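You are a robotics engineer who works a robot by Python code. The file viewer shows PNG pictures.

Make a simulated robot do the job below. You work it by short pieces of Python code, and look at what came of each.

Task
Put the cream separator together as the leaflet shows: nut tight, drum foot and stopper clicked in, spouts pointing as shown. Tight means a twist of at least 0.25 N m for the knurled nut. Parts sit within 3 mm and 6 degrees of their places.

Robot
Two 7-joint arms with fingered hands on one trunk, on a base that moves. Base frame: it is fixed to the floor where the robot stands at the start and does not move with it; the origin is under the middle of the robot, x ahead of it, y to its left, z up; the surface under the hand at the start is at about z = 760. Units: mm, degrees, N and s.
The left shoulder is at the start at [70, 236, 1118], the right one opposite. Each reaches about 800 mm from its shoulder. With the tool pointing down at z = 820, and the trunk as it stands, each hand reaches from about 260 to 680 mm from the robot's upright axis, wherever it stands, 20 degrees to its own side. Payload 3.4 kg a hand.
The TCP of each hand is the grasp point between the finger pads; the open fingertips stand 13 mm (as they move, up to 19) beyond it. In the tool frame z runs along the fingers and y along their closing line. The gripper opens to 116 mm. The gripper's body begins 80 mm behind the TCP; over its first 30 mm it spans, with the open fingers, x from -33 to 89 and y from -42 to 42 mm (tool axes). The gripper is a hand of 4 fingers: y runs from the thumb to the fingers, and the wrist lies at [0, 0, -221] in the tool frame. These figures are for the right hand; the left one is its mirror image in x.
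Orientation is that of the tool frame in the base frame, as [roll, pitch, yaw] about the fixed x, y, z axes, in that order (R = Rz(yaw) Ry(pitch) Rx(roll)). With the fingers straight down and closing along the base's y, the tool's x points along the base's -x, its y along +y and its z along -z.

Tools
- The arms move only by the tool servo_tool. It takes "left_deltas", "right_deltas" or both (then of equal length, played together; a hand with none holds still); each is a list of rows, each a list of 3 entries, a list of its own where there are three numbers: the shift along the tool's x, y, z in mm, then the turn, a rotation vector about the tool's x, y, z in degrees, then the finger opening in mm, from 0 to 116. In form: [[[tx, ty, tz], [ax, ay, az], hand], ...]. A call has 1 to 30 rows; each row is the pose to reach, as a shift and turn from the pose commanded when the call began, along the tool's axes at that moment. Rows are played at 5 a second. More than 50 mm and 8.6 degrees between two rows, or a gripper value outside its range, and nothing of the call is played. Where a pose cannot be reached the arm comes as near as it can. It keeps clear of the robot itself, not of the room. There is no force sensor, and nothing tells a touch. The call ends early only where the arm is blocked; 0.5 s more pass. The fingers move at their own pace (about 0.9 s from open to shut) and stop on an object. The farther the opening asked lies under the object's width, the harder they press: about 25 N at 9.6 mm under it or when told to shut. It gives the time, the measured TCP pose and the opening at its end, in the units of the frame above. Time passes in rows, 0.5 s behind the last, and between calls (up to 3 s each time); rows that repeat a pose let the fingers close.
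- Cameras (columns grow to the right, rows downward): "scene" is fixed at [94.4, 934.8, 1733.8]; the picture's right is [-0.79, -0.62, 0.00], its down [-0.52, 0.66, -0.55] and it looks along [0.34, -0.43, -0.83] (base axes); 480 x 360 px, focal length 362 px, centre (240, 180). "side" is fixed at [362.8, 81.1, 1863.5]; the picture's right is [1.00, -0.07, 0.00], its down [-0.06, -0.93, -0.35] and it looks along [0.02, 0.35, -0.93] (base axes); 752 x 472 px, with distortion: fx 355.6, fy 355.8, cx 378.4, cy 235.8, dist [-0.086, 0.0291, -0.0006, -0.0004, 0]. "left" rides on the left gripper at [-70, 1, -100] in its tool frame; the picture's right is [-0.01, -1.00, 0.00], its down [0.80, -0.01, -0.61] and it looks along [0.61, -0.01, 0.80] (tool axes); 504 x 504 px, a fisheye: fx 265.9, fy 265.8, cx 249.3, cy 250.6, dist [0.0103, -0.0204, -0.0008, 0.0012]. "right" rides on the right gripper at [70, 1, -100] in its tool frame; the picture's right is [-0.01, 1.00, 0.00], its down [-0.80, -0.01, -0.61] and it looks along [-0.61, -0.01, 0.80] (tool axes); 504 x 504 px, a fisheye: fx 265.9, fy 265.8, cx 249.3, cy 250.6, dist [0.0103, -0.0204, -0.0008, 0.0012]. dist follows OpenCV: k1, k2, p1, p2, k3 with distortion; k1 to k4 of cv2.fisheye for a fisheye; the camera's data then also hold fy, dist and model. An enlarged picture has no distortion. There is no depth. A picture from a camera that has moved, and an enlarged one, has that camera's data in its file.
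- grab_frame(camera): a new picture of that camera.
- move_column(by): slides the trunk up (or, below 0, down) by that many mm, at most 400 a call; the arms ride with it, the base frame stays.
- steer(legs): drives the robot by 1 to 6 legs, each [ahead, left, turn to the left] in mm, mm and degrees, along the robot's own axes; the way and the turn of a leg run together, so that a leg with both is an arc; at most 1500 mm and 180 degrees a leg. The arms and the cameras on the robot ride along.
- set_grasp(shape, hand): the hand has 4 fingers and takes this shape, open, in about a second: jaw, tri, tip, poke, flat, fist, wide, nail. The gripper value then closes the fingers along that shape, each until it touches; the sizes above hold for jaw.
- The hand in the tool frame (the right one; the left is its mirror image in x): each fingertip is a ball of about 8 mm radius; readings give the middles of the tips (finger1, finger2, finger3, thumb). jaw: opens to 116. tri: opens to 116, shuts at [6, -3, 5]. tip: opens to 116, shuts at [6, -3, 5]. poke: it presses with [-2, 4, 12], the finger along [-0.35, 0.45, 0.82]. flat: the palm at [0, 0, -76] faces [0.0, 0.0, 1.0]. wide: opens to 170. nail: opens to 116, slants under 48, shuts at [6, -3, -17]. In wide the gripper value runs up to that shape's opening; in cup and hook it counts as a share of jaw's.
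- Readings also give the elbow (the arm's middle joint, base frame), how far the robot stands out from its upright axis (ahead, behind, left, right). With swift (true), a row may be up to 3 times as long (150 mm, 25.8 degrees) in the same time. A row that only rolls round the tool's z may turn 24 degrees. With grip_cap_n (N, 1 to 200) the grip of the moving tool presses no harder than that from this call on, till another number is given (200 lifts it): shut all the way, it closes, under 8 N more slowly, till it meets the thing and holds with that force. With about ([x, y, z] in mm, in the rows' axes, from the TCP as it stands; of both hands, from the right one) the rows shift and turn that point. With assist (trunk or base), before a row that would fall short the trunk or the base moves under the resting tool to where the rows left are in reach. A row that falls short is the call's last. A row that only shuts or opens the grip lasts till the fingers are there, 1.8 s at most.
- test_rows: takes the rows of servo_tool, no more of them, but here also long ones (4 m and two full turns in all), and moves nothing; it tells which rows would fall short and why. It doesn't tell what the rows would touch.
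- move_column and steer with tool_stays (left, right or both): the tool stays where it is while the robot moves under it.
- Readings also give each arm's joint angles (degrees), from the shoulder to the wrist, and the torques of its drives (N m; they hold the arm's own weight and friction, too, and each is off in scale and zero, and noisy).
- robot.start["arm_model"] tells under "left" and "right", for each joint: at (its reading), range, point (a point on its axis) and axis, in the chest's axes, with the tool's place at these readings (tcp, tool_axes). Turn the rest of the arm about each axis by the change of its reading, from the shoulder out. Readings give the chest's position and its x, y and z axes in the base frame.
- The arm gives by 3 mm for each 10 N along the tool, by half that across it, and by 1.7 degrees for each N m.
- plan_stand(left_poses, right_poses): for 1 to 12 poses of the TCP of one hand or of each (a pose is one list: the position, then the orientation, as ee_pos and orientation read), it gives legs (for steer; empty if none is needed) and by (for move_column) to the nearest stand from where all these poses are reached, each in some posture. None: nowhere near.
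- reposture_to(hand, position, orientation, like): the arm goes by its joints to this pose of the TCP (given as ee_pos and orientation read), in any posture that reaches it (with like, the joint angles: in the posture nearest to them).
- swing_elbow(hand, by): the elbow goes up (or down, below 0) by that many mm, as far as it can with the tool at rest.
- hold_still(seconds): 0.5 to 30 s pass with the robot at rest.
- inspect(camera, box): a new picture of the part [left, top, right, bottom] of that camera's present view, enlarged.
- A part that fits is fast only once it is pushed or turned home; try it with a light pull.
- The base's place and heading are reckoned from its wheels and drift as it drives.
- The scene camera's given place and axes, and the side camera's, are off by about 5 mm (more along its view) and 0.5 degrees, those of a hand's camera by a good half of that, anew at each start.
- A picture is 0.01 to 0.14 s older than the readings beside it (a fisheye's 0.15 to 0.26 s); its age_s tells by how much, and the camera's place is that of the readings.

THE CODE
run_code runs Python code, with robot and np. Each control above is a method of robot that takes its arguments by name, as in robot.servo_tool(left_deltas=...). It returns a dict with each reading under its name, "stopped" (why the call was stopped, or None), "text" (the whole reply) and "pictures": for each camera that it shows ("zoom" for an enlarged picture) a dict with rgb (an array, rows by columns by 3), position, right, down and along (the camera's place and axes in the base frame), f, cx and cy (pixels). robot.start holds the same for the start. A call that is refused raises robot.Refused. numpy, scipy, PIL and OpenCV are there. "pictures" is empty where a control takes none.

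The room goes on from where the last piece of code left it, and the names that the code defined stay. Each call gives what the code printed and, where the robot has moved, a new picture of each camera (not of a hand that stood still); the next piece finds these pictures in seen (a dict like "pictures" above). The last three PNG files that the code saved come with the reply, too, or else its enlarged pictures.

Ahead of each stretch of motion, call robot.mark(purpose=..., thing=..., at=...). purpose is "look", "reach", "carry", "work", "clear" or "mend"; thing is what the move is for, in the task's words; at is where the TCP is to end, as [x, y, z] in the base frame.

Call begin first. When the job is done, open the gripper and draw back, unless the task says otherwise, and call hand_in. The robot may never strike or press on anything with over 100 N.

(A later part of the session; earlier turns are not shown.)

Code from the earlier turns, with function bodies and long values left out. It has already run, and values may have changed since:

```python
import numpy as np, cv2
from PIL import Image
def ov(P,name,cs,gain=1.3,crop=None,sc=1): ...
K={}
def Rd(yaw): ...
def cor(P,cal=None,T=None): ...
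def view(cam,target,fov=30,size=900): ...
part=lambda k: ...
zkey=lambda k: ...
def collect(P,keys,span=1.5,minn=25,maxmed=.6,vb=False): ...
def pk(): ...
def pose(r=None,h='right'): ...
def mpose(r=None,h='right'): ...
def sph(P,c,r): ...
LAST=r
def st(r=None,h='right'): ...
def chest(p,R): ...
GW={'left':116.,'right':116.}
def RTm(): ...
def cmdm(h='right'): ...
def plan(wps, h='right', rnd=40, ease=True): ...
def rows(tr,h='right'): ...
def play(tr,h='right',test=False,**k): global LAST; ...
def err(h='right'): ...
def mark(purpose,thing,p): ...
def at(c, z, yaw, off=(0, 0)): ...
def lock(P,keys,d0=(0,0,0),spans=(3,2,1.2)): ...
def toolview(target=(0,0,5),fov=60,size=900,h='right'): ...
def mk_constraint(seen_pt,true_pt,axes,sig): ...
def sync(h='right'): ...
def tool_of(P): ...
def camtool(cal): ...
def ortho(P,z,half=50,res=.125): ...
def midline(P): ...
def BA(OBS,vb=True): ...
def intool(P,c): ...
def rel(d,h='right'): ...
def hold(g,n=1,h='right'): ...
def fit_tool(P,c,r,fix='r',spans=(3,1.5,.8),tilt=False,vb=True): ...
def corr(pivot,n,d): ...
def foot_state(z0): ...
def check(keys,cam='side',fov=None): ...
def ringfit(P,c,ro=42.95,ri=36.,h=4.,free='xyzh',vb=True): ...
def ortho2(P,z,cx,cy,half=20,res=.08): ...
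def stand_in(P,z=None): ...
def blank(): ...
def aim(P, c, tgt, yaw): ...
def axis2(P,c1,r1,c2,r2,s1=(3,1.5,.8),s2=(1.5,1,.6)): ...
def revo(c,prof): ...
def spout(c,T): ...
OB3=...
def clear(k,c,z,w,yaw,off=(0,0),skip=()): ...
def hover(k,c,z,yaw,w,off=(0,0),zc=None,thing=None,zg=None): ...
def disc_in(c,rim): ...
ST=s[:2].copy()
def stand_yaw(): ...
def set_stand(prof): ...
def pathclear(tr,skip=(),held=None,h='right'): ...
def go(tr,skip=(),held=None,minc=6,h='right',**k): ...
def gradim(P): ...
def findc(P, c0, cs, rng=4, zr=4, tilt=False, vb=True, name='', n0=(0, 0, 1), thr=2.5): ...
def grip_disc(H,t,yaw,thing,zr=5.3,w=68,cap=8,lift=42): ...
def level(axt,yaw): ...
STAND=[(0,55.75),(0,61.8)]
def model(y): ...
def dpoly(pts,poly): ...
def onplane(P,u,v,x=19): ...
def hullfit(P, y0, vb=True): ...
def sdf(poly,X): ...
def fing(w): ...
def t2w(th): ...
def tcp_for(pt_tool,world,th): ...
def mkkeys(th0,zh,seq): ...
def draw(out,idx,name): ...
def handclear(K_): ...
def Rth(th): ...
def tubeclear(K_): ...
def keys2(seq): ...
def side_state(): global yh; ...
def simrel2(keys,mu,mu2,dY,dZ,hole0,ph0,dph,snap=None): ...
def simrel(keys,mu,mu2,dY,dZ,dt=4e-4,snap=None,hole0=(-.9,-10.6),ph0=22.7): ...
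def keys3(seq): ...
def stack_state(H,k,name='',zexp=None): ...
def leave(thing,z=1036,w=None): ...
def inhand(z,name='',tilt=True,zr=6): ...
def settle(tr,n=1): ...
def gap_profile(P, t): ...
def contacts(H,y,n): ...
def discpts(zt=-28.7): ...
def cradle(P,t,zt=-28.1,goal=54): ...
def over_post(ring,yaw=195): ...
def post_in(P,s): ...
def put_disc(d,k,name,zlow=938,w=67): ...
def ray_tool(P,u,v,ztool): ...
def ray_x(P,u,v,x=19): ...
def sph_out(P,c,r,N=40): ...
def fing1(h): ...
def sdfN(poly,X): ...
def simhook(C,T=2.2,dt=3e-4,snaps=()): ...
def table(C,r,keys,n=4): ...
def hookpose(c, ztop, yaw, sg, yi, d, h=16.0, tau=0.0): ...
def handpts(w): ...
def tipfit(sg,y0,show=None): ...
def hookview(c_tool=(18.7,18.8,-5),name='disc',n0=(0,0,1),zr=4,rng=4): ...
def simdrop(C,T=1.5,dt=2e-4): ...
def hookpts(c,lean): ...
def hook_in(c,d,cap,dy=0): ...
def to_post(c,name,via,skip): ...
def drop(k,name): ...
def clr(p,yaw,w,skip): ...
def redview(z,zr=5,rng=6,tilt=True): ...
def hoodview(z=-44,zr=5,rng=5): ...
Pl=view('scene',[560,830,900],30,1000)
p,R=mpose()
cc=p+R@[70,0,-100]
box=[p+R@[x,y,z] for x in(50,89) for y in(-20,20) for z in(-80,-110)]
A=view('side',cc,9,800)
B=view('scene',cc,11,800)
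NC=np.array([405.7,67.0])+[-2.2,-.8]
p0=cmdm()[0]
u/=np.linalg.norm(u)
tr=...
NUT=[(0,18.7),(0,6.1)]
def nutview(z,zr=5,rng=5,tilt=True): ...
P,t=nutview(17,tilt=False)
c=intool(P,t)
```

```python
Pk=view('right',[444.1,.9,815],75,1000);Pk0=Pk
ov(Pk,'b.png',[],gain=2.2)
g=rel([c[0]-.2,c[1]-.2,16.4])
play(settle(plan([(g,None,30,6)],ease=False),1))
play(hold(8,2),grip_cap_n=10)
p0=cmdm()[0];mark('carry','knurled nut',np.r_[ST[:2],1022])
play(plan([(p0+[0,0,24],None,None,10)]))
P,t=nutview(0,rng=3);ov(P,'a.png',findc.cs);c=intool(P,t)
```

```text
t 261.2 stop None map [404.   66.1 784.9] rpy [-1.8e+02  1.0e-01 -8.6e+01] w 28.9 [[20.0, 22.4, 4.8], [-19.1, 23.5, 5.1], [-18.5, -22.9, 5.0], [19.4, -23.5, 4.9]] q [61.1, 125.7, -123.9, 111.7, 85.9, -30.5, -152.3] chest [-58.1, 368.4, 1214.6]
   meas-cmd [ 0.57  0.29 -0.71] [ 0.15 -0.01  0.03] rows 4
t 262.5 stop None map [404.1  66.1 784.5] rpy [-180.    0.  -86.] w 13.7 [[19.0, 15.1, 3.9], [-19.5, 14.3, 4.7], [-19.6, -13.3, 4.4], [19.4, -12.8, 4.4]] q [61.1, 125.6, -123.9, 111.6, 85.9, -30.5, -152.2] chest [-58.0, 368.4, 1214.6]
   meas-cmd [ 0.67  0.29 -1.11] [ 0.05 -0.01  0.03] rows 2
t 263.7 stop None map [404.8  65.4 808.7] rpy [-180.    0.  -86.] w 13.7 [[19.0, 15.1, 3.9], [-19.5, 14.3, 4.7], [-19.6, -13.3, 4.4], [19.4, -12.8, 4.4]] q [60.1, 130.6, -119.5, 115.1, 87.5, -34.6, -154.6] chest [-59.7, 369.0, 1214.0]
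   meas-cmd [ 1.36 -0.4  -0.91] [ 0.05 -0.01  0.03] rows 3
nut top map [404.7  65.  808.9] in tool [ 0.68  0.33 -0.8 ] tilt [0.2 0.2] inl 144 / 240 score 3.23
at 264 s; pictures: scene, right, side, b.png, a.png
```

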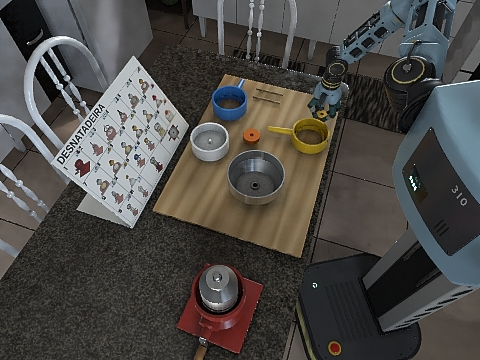

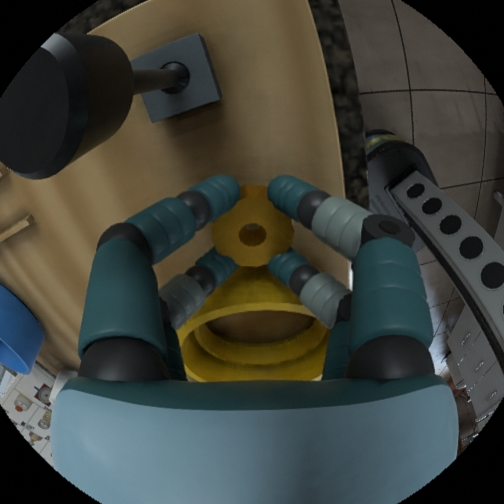

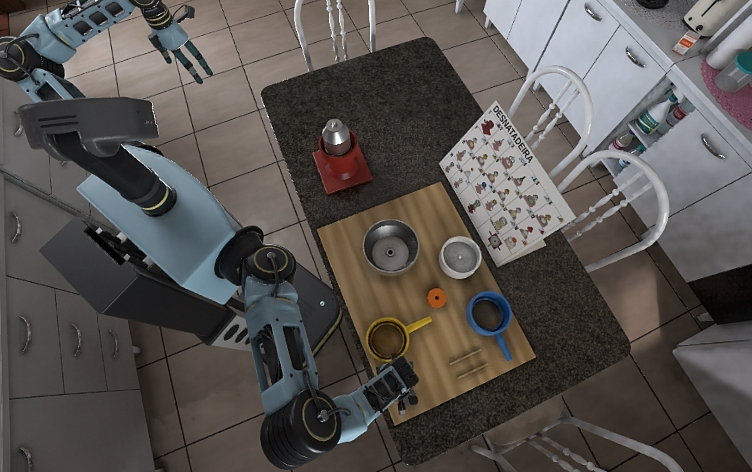

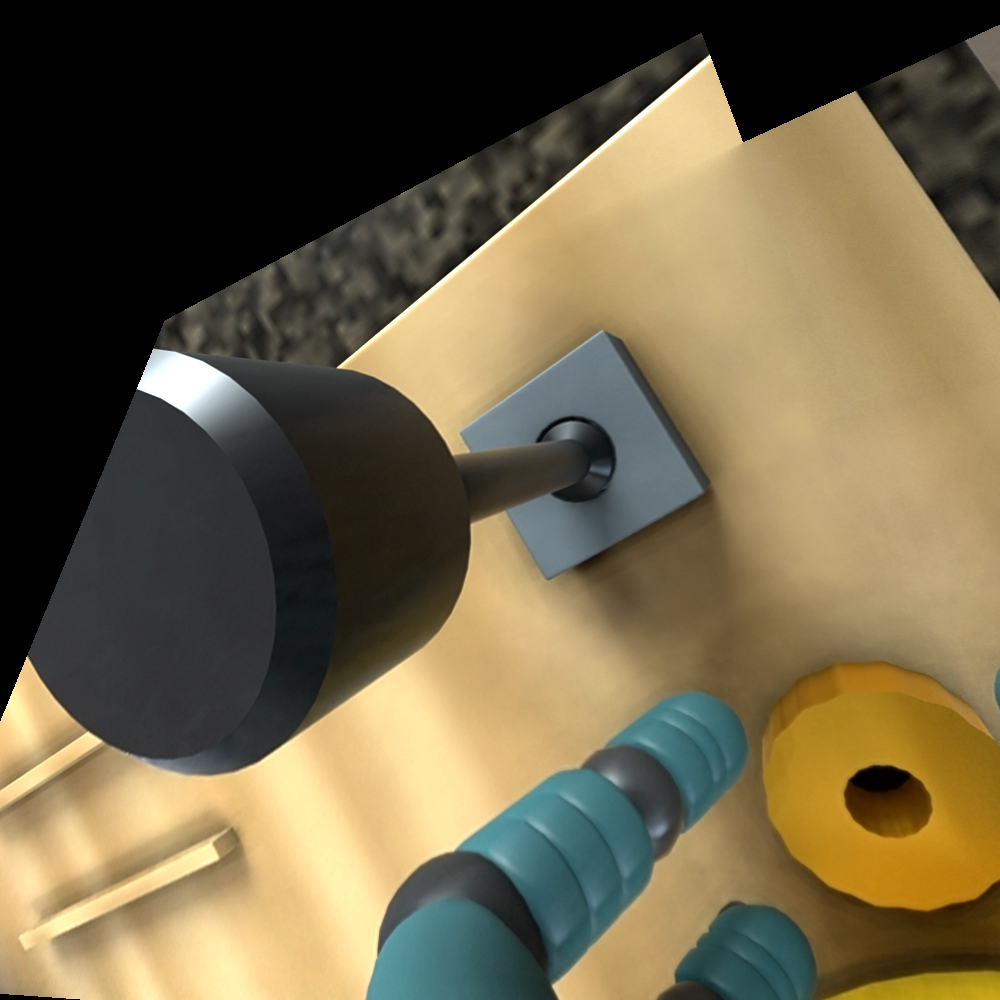

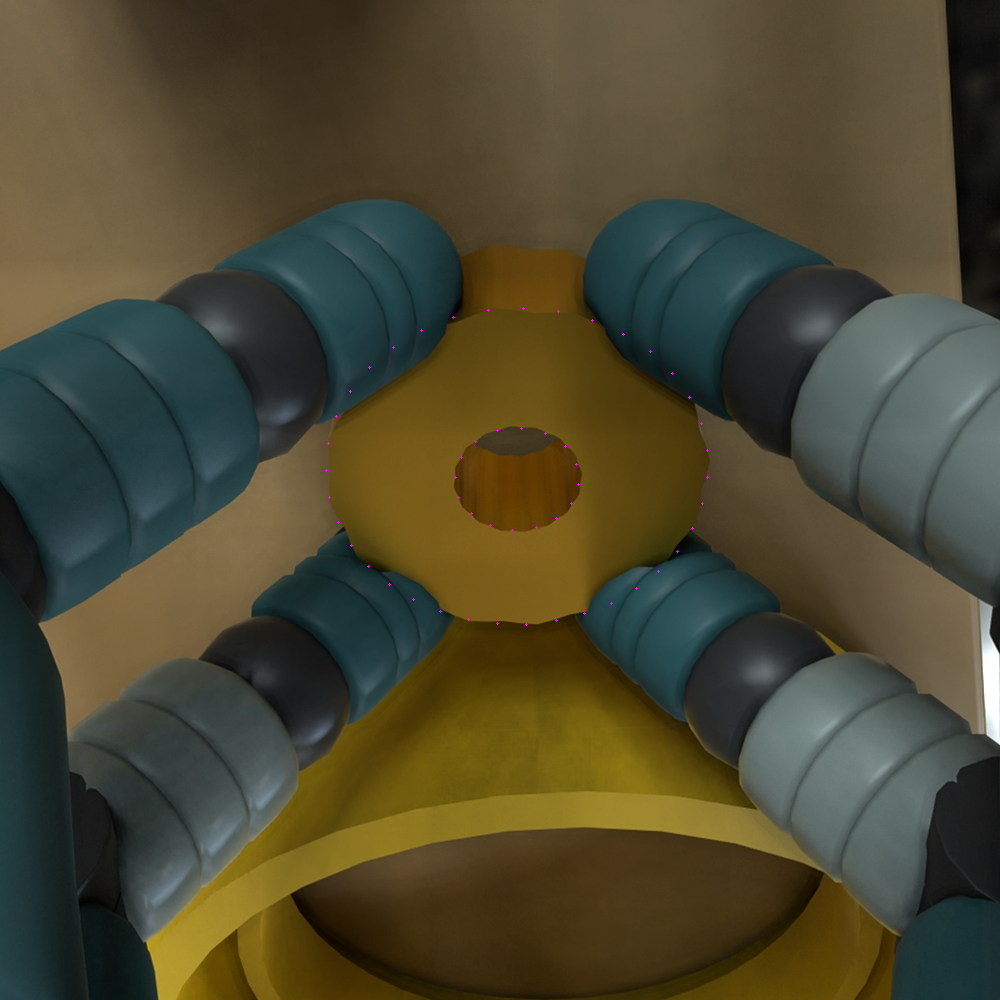

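```python
del OB3['nut']
p0=cmdm()[0];q=over_post([.5,.3],352)
tr=plan([(p0+[0,0,55],None,None,28),(p0+[15,70,115],280,None,44),(np.array([430,400,985.]),316,None,48),(np.r_[q+[25,-100],1042],345,None,46),(np.r_[q,1042],352,None,30),(np.r_[q,1031],352,None,8)],rnd=[20,40,60,40,6])
print(pathclear(tr[:-3]))
go(settle(tr,2),skip=('stand',))
P,t=nutview(-.5,rng=3);c=intool(P,t);a=ov(P,None,findc.cs)
H=toolview((10,0,50),55,1000);s=findc(H,K['stand_o'],STAND,rng=6,name='stand');th=findc(H,s[:3]+[0,0,86],[(0,24.),(-39,41.9)],rng=3,zr=3,name='hood')
print('post top in tool',intool(H,th[:3]+[0,0,14.3]).round(2))
Image.fromarray(np.hstack([a,ov(H,None,findc.cs)])).save('a.png');print(LAST['right_joint torques'])
```

```text
{'yel': (10.1, 0), 'stop': (24.4, 0), 'stand': (22.9, 19)}
clearance {'yel': (10.1, 0), 'stop': (24.4, 0)}
t 269.6 stop None map [ 279.8  771.9 1031. ] rpy [-179.9    0.3   -8.1] w 13.3 [[19.0, 15.1, 3.9], [-18.6, 13.2, 4.1], [-19.6, -13.3, 4.4], [19.4, -12.8, 4.4]] q [86.5, 4.1, -76.0, 63.3, 80.8, -100.3, -154.9] chest [-60.8, 372.1, 1211.9]
   meas-cmd [ 1.09 -1.89  0.03] [ 0.09  0.26 -0.07] rows 25
nut top map [ 279.8  772.8 1030.2] in tool [ 1.02 -0.45 -0.82] tilt [0.8 1.2] inl 141 / 240 score 3.41
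stand map [280.9 771.5 908.7] in tool [  2.88   0.78 120.73] tilt [0. 0.] inl 136 / 240 score 2.82
hood map [279.6 771.  994.6] in tool [ 1.26  1.39 34.79] tilt [0. 0.] inl 99 / 240 score 2.56
post top in tool [ 1.19  1.39 20.49]
[13.52, -0.52, 6.95, 1.94, 0.03, -0.02, -0.07]
at 270 s; pictures: scene, right, side, a.png
```

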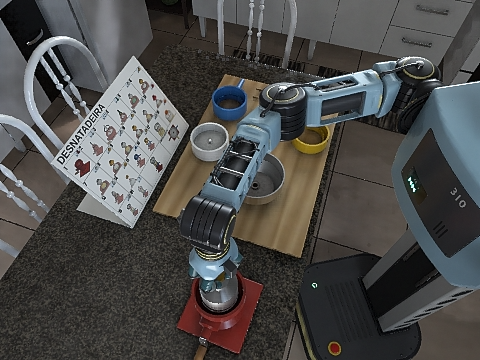

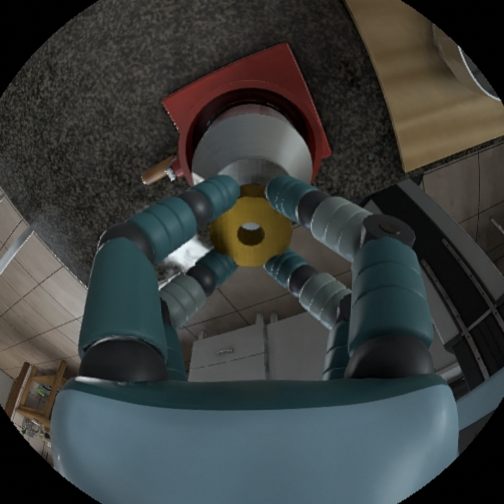

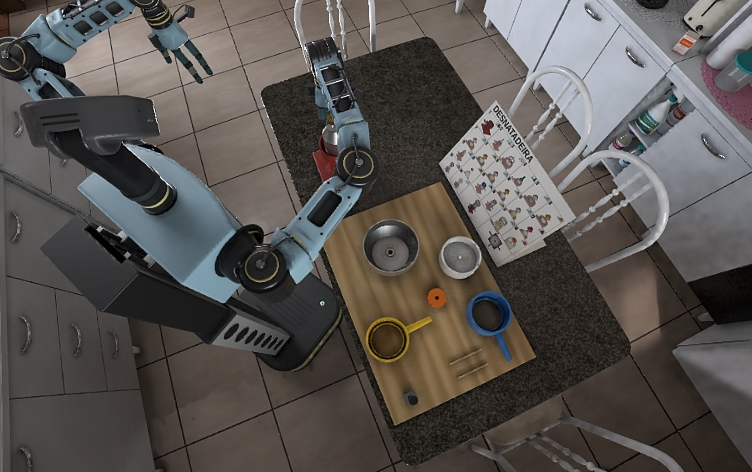

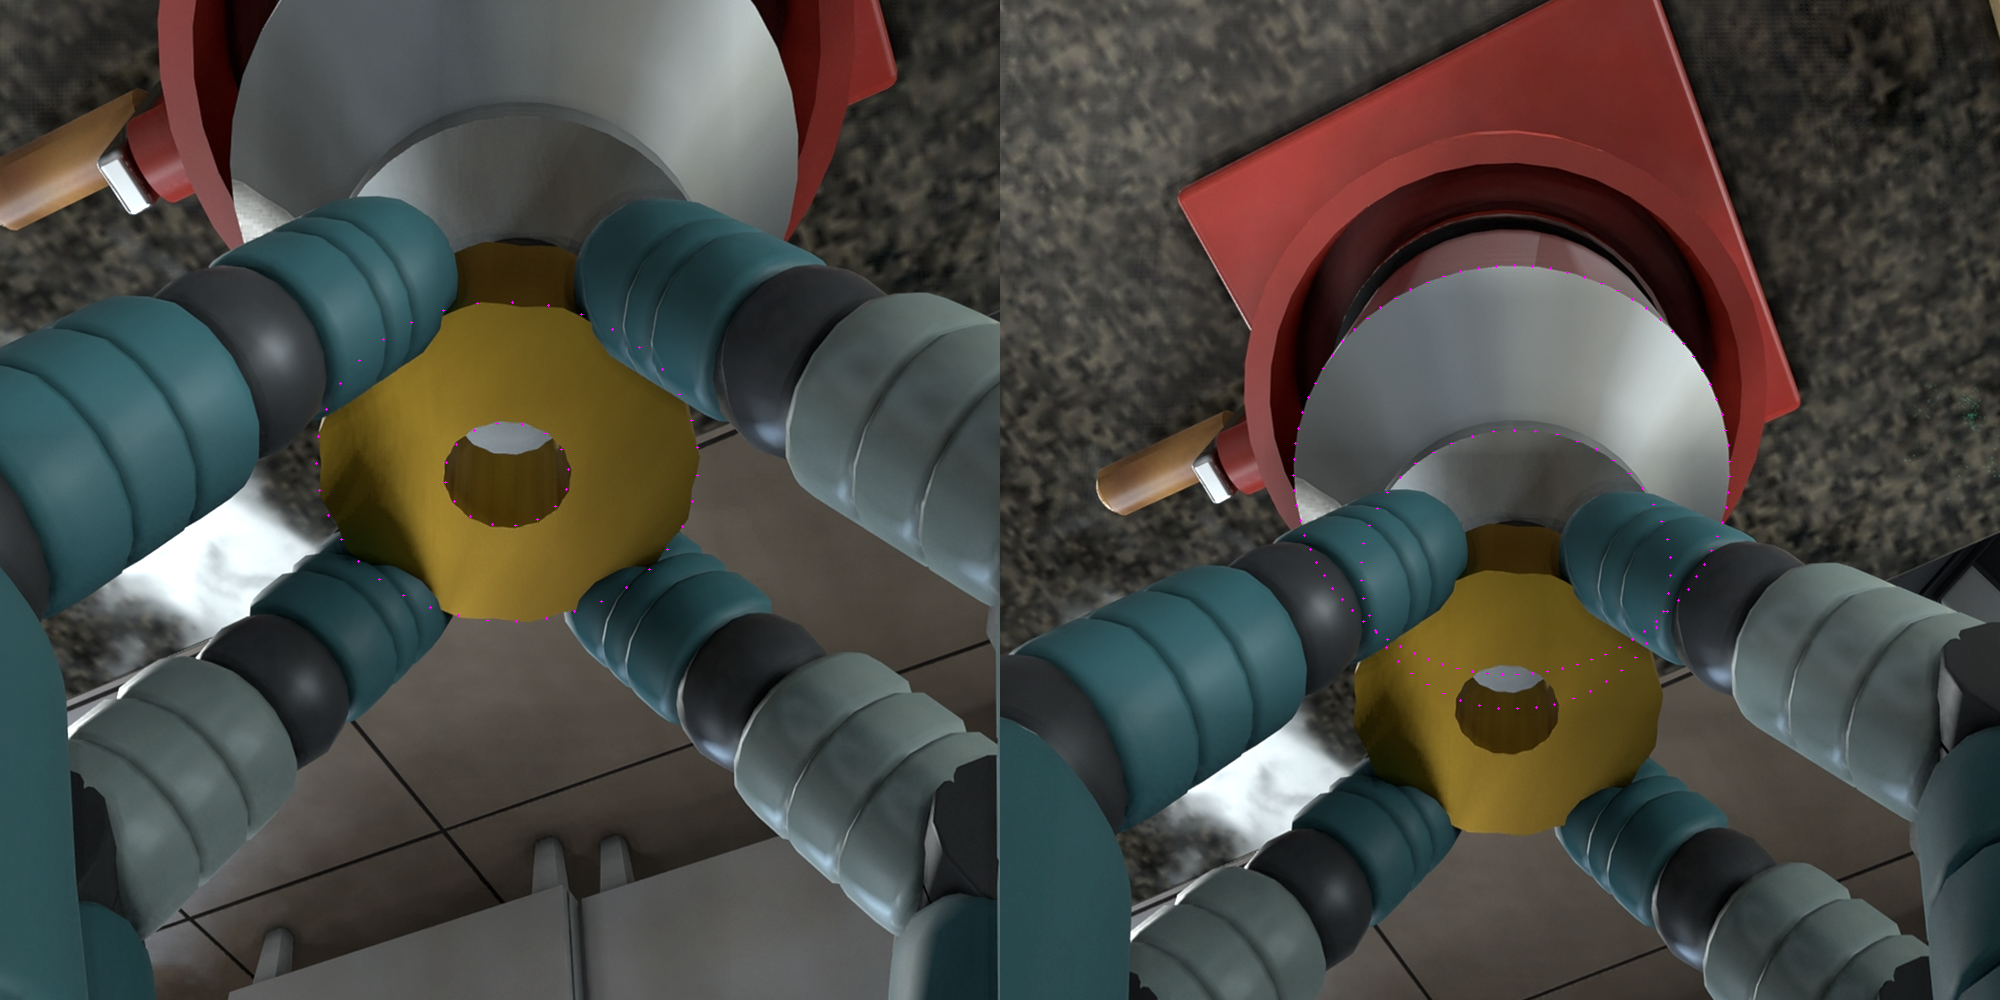

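```python
g1=rel([.5,1.7,3.5]);g2=rel([.5,1.7,10.5])
play(settle(plan([(g1,None,None,4),(g2,None,None,3.6)],rnd=.5,ease=False),2))
def nutstate(save='a.png'):
    P,t=nutview(-.5,rng=3,zr=4);c=intool(P,t);a=ov(P,None,findc.cs)
    H=toolview((10,0,45),60,1000);s=findc(H,K['stand_o'],STAND,rng=8,name='stand');th=findc(H,s[:3]+[0,0,86],[(0,24.),(-39,41.9)],rng=3,zr=3,name='hood')
    print('gap nut bottom to hood %.1f'%(intool(H,th)[2]-c[2]-14.2),'torques',LAST['right_joint torques'])
    Image.fromarray(np.hstack([a,ov(H,None,findc.cs)])).save(save);return P,H,c,intool(H,th)
P,H,c,ch=nutstate()
```

```text
t 270.7 stop None map [ 278.7  770.4 1023.1] rpy [-179.9    0.3   -8.1] w 13.5 [[19.0, 15.1, 3.9], [-18.6, 13.2, 4.1], [-19.6, -13.3, 4.4], [19.4, -12.8, 4.4]] q [85.5, 4.7, -76.4, 64.3, 80.2, -99.5, -154.6] chest [-60.1, 371.5, 1213.7]
   meas-cmd [-0.28 -1.64  2.64] [ 0.09  0.26 -0.07] rows 5
nut top map [ 279.8  771.7 1021.9] in tool [ 0.98 -0.3  -1.05] tilt [0.5 0.6] inl 144 / 240 score 3.42
stand map [280.2 773.9 908.2] in tool [  1.67  -2.42 112.57] tilt [0. 0.] inl 129 / 240 score 2.78
hood map [279.  773.3 994.2] in tool [ 0.07 -1.81 26.64] tilt [0. 0.] inl 94 / 240 score 2.56
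gap nut bottom to hood 13.5 torques [10.86, -1.23, 4.61, 0.66, 0.11, 0.07, -0.07]
at 271 s; pictures: scene, right, side, a.png
```

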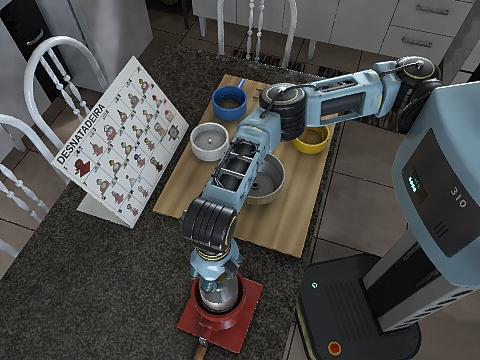

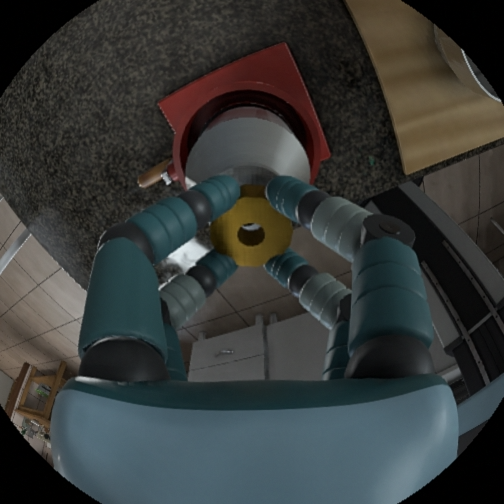

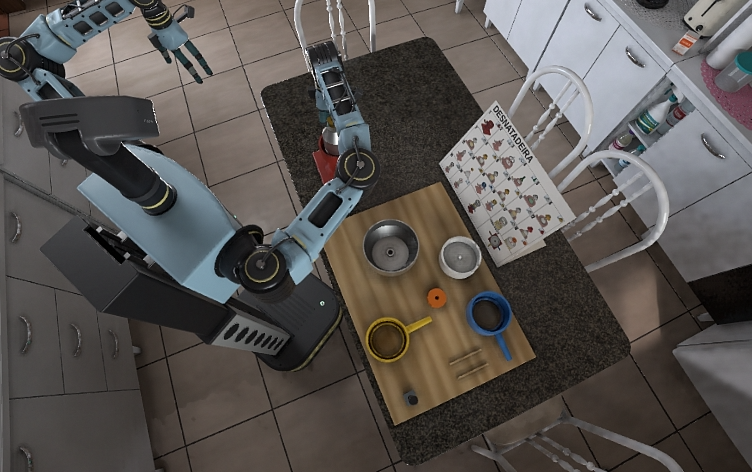

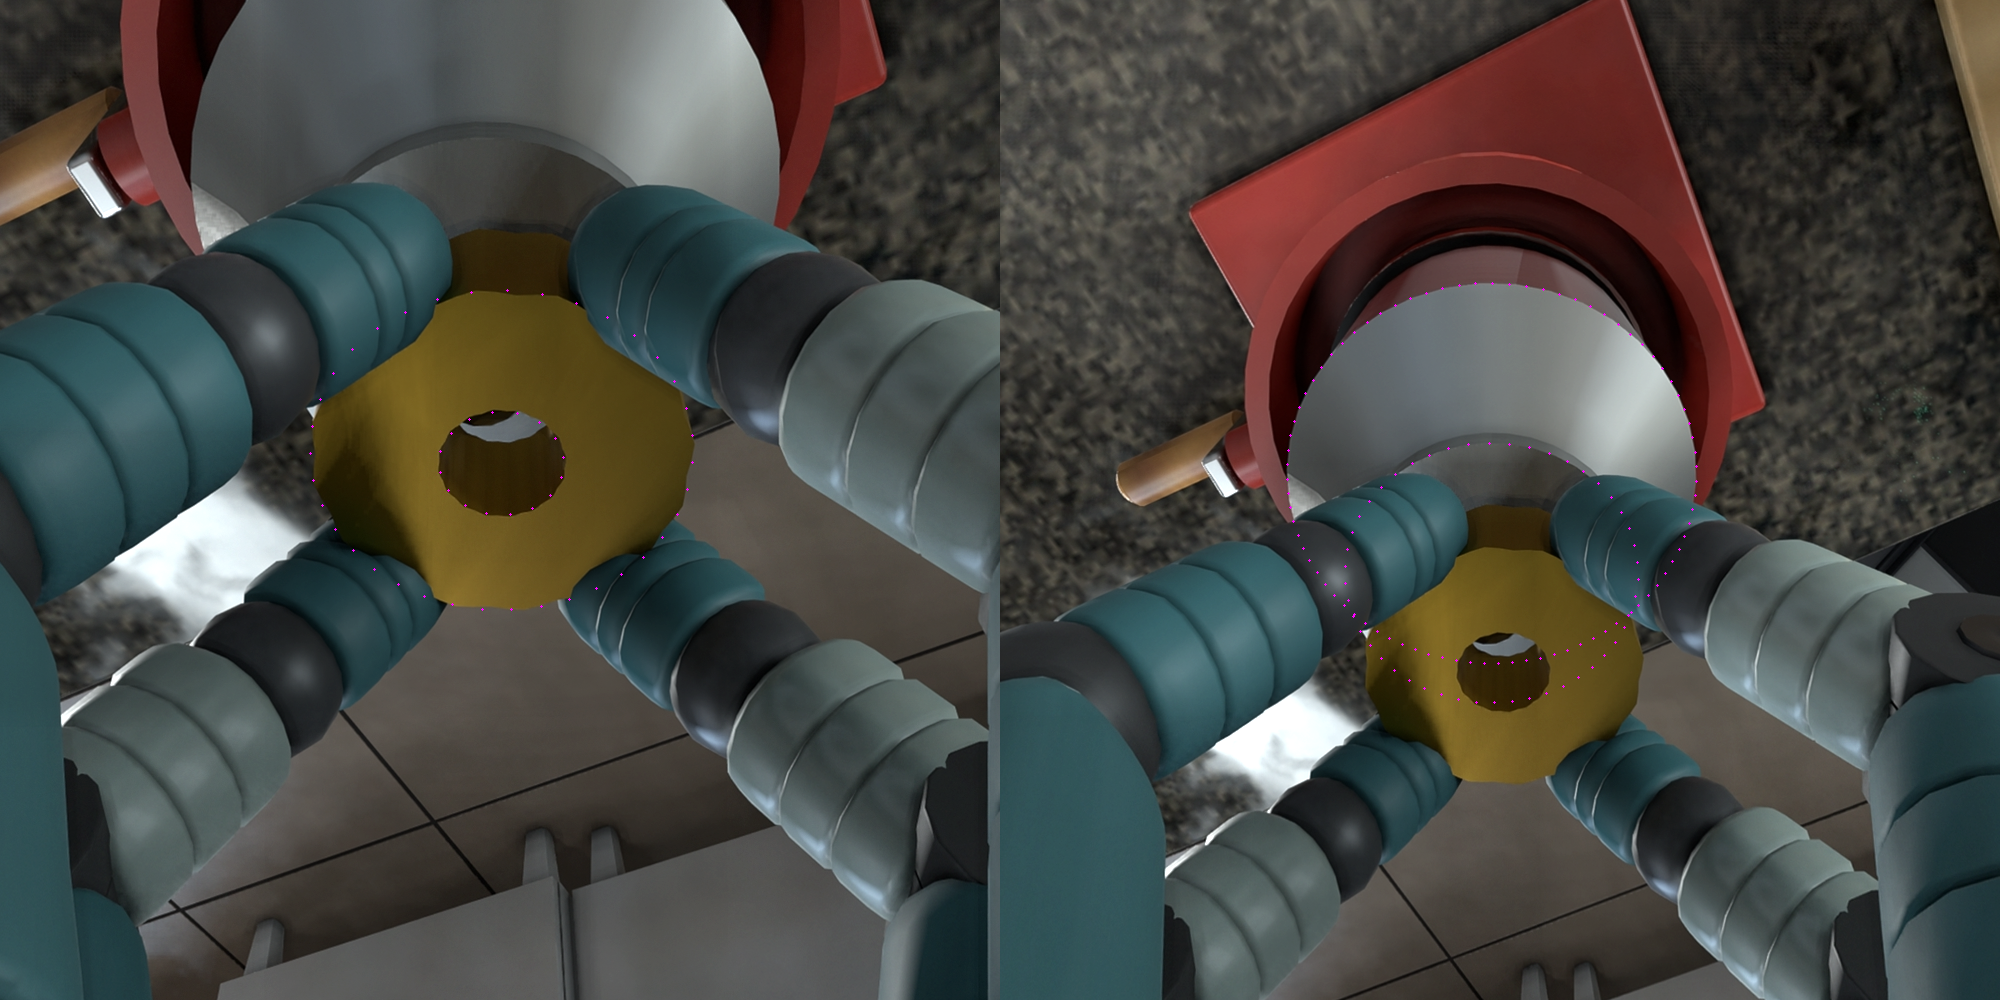

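```python
play(settle(plan([(rel([-.5,-1.6,0]),None,None,4)],ease=False),2))
P,H,c,ch=nutstate()
```

```text
t 271.4 stop None map [ 279.1  771.9 1021.7] rpy [180.    0.3  -8.1] w 13.8 [[19.0, 15.1, 3.9], [-18.6, 13.9, 4.8], [-19.6, -13.3, 4.4], [19.0, -12.3, 4.0]] q [85.5, 4.4, -76.4, 63.6, 80.2, -99.5, -154.9] chest [-60.0, 371.1, 1213.6]
   meas-cmd [ 0.4  -1.8   1.23] [-0.01  0.28 -0.07] rows 3
nut top map [ 279.1  772.9 1022.2] in tool [ 0.95 -0.05 -1.21] tilt [0.2 0.3] inl 144 / 240 score 3.43
stand map [279.6 774.9 908.5] in tool [  1.63  -2.01 112.44] tilt [0. 0.] inl 126 / 240 score 2.78
hood map [278.4 774.4 994.6] in tool [ 0.09 -1.42 26.32] tilt [0. 0.] inl 90 / 240 score 2.58
gap nut bottom to hood 13.3 torques [12.45, -1.5, 4.97, 1.03, 0.05, 0.48, -0.13]
at 271 s; pictures: scene, side, a.png
```

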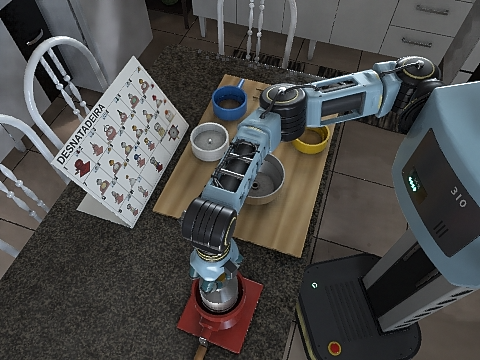

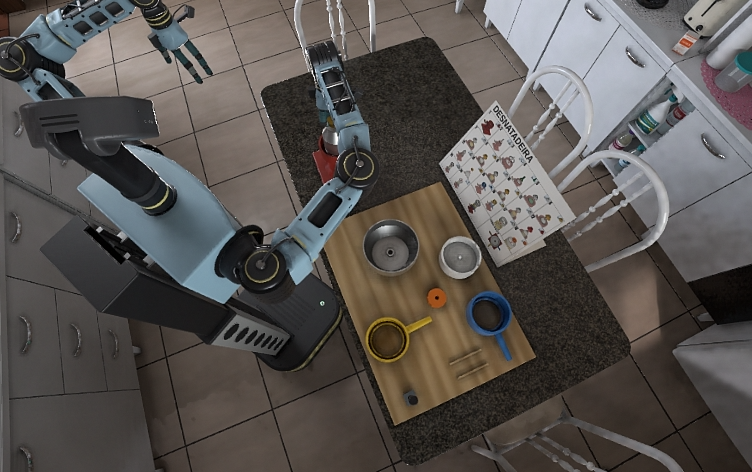

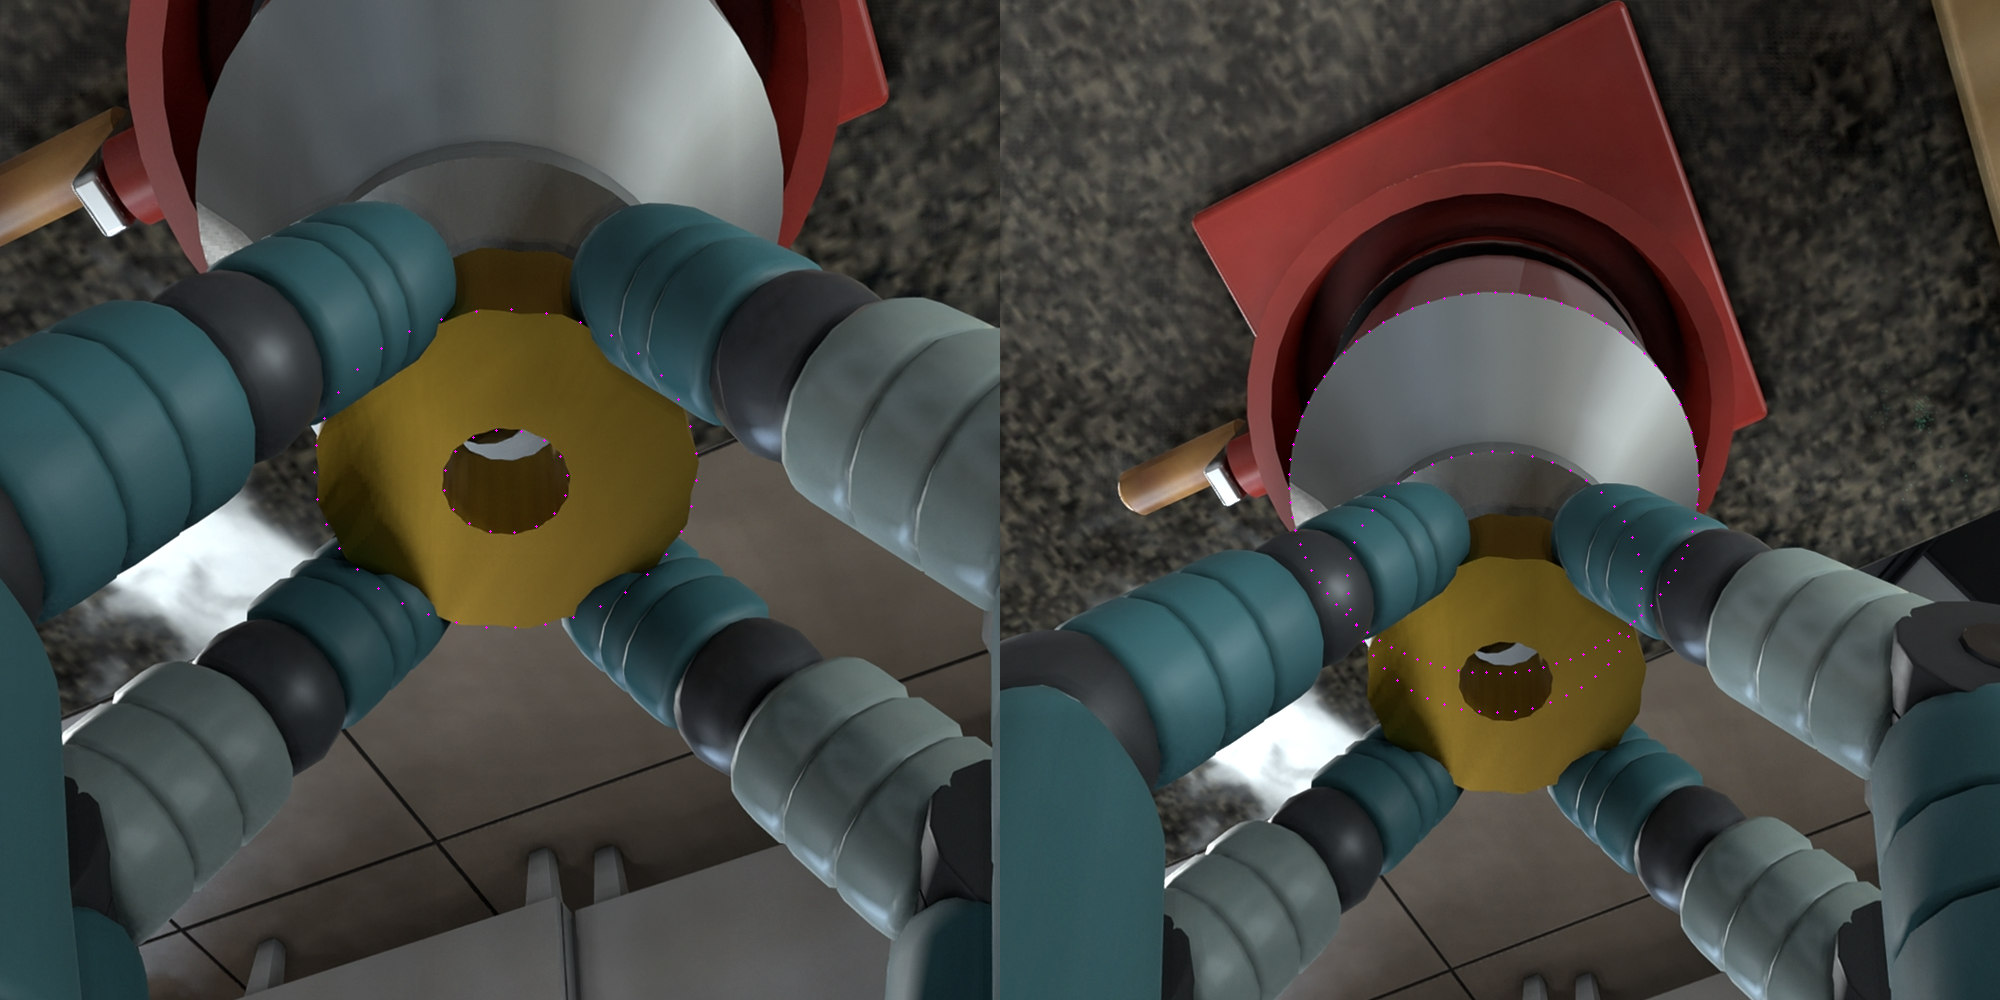

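```python
YAW=352.
def turn(dyaw,dz=0,shift=(0,0),step=20,w=None,ax=(.5,0.),**k):
    global YAW
    p0,R0=cmdm();a0=p0+R0@[ax[0],ax[1],0];sh=R0@[shift[0],shift[1],0];n=max(1,int(np.ceil(abs(dyaw)/step)));tr=[]
    for i in range(1,n+1):
        f=i/n;R=Rd(YAW+dyaw*f);tr.append((a0+sh*min(1,2*f)+[0,0,-dz*f]-R@[ax[0],ax[1],0],R,GW['right'] if w is None else w))
    YAW+=dyaw;return play(tr,**k)
mark('work','knurled nut',cmdm()[0]-[0,0,10])
turn(-64,0,(-.2,-.5),step=8)
P,H,c,ch=nutstate()
```

```text
t 273.8 stop None map [ 278.4  774.8 1020.3] rpy [179.7   0.  -72. ] w 14.3 [[19.0, 15.1, 3.9], [-18.6, 13.9, 4.8], [-19.6, -13.3, 4.4], [19.1, -12.7, 3.8]] q [83.5, 3.5, -73.6, 63.0, 76.9, -100.9, -91.7] chest [-59.5, 371.0, 1214.4]
   meas-cmd [-0.58  0.18 -0.17] [-0.05  0.3   0.03] rows 8
nut top map [ 279.7  772.7 1019.6] in tool [ 0.89 -0.05 -0.93] tilt [ 0.8 -0.3] inl 151 / 240 score 3.39
stand map [279.8 772.3 908.4] in tool [  1.44  -0.63 110.26] tilt [0. 0.] inl 131 / 240 score 2.86
hood map [278.5 771.9 994.1] in tool [ 1.34  1.15 24.59] tilt [0. 0.] inl 98 / 240 score 2.53
gap nut bottom to hood 11.3 torques [14.11, -1.62, 6.59, 1.39, 0.21, 0.34, -0.14]
at 274 s; pictures: scene, right, side, a.png
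```

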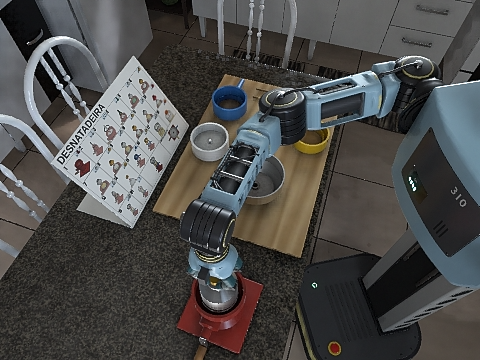

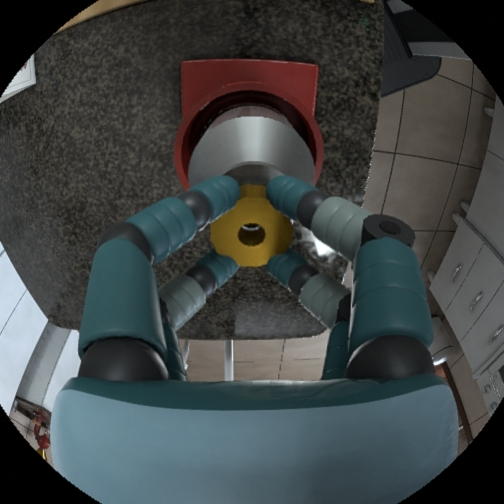

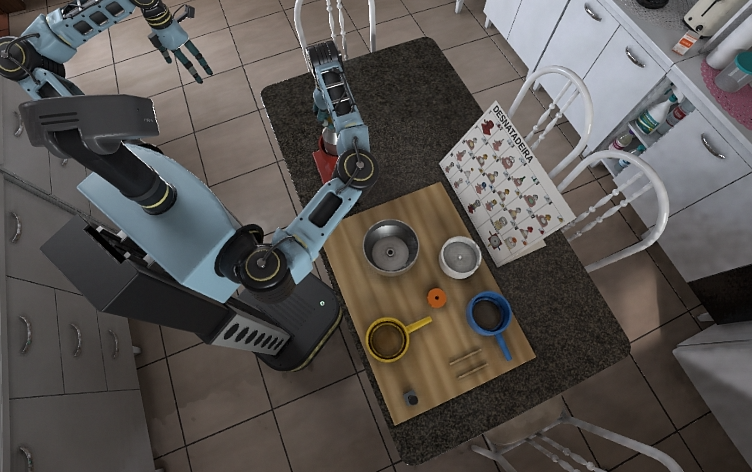

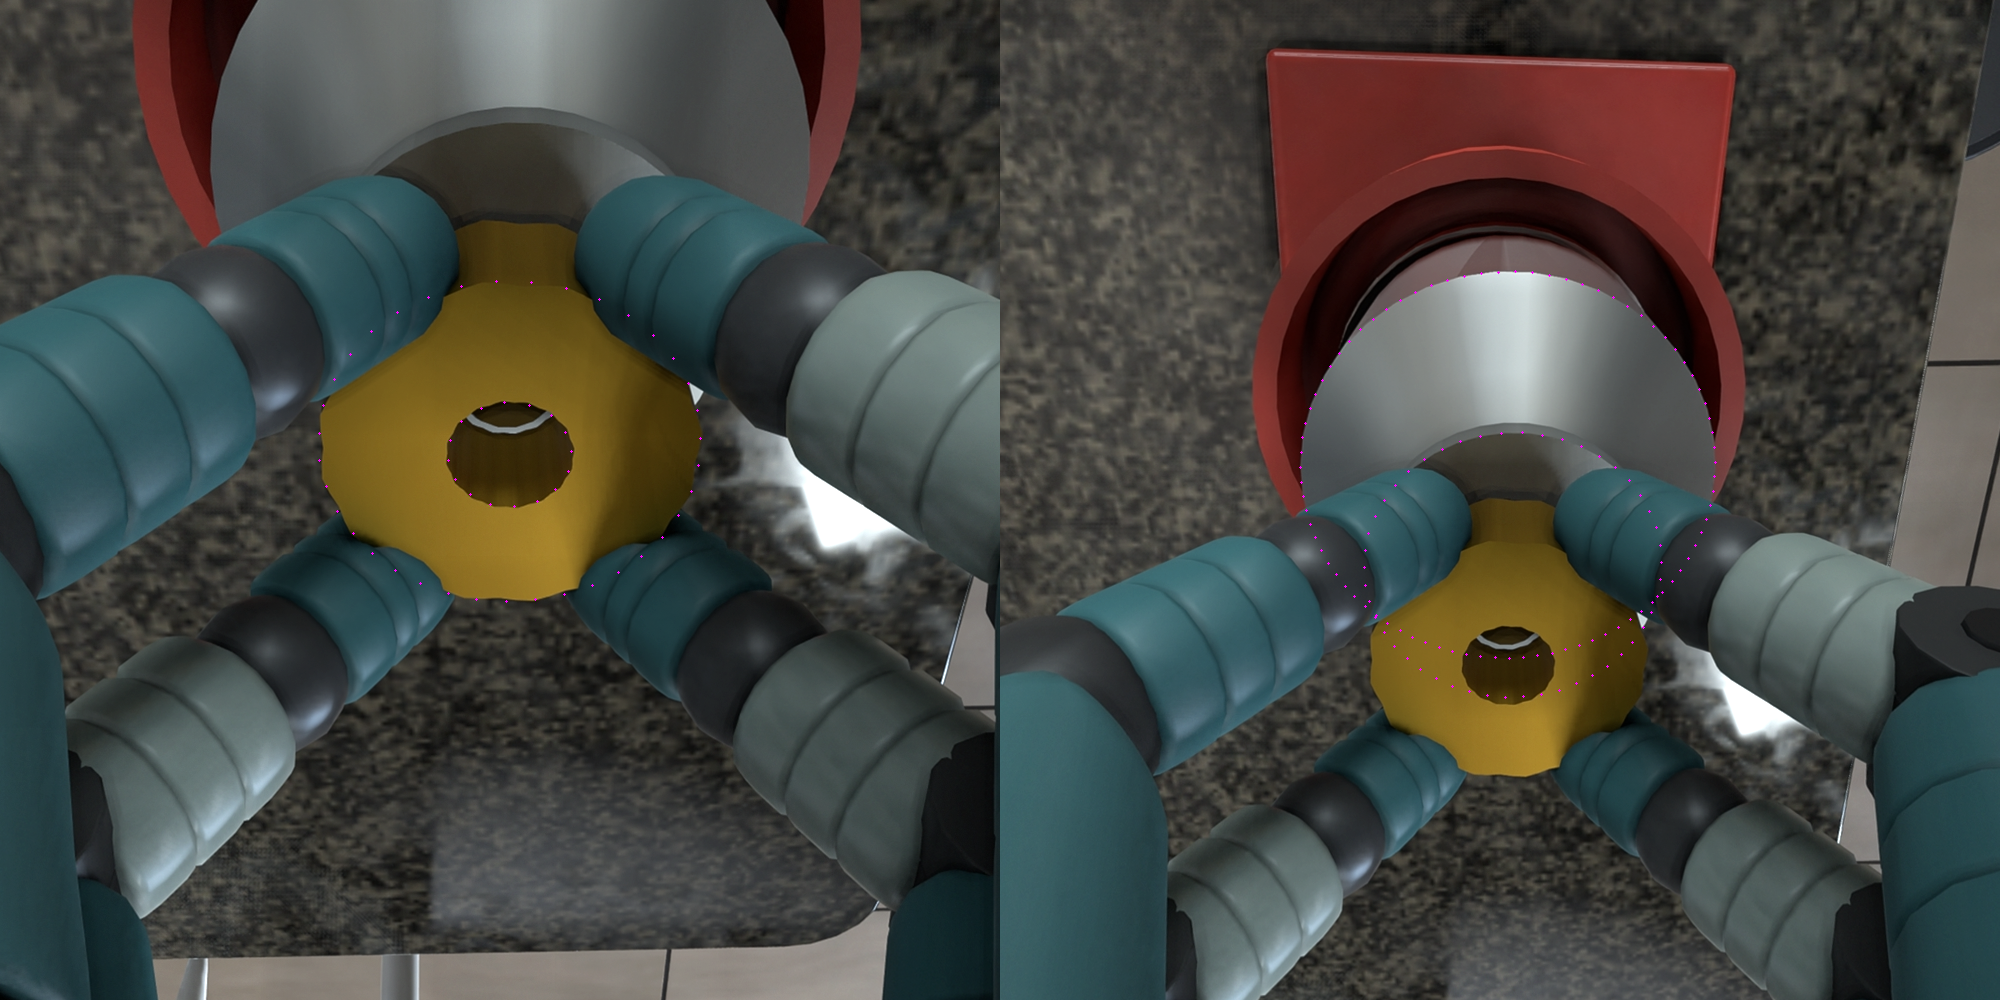

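```python
turn(-100,3.0,(0,0),step=17)
P,H,c,ch=nutstate()
```

```text
t 275.6 stop None map [ 280.5  774.  1017.4] rpy [-179.7    0.  -171.8] w 14.1 [[19.0, 15.1, 3.9], [-18.6, 13.9, 4.8], [-19.6, -13.3, 4.4], [19.1, -12.7, 3.8]] q [80.6, 2.9, -69.6, 63.3, 72.2, -103.0, 7.6] chest [-60.3, 371.7, 1216.2]
   meas-cmd [ 0.86 -0.24 -0.07] [-0.25 -0.05  0.23] rows 6
nut top map [ 278.   774.  1017.6] in tool [ 0.91 -0.11 -0.97] tilt [-0.4  0.1] inl 157 / 240 score 3.34
stand map [278.3 774.4 909.2] in tool [  0.61   0.4  107.43] tilt [0. 0.] inl 143 / 240 score 2.91
hood map [277.1 773.9 994.9] in tool [ 1.86 -0.05 21.74] tilt [0. 0.] inl 97 / 240 score 2.51
gap nut bottom to hood 8.5 torques [13.67, -0.45, 5.73, 2.01, -0.22, -0.22, -0.05]
at 276 s; pictures: scene, right, side, a.png
```

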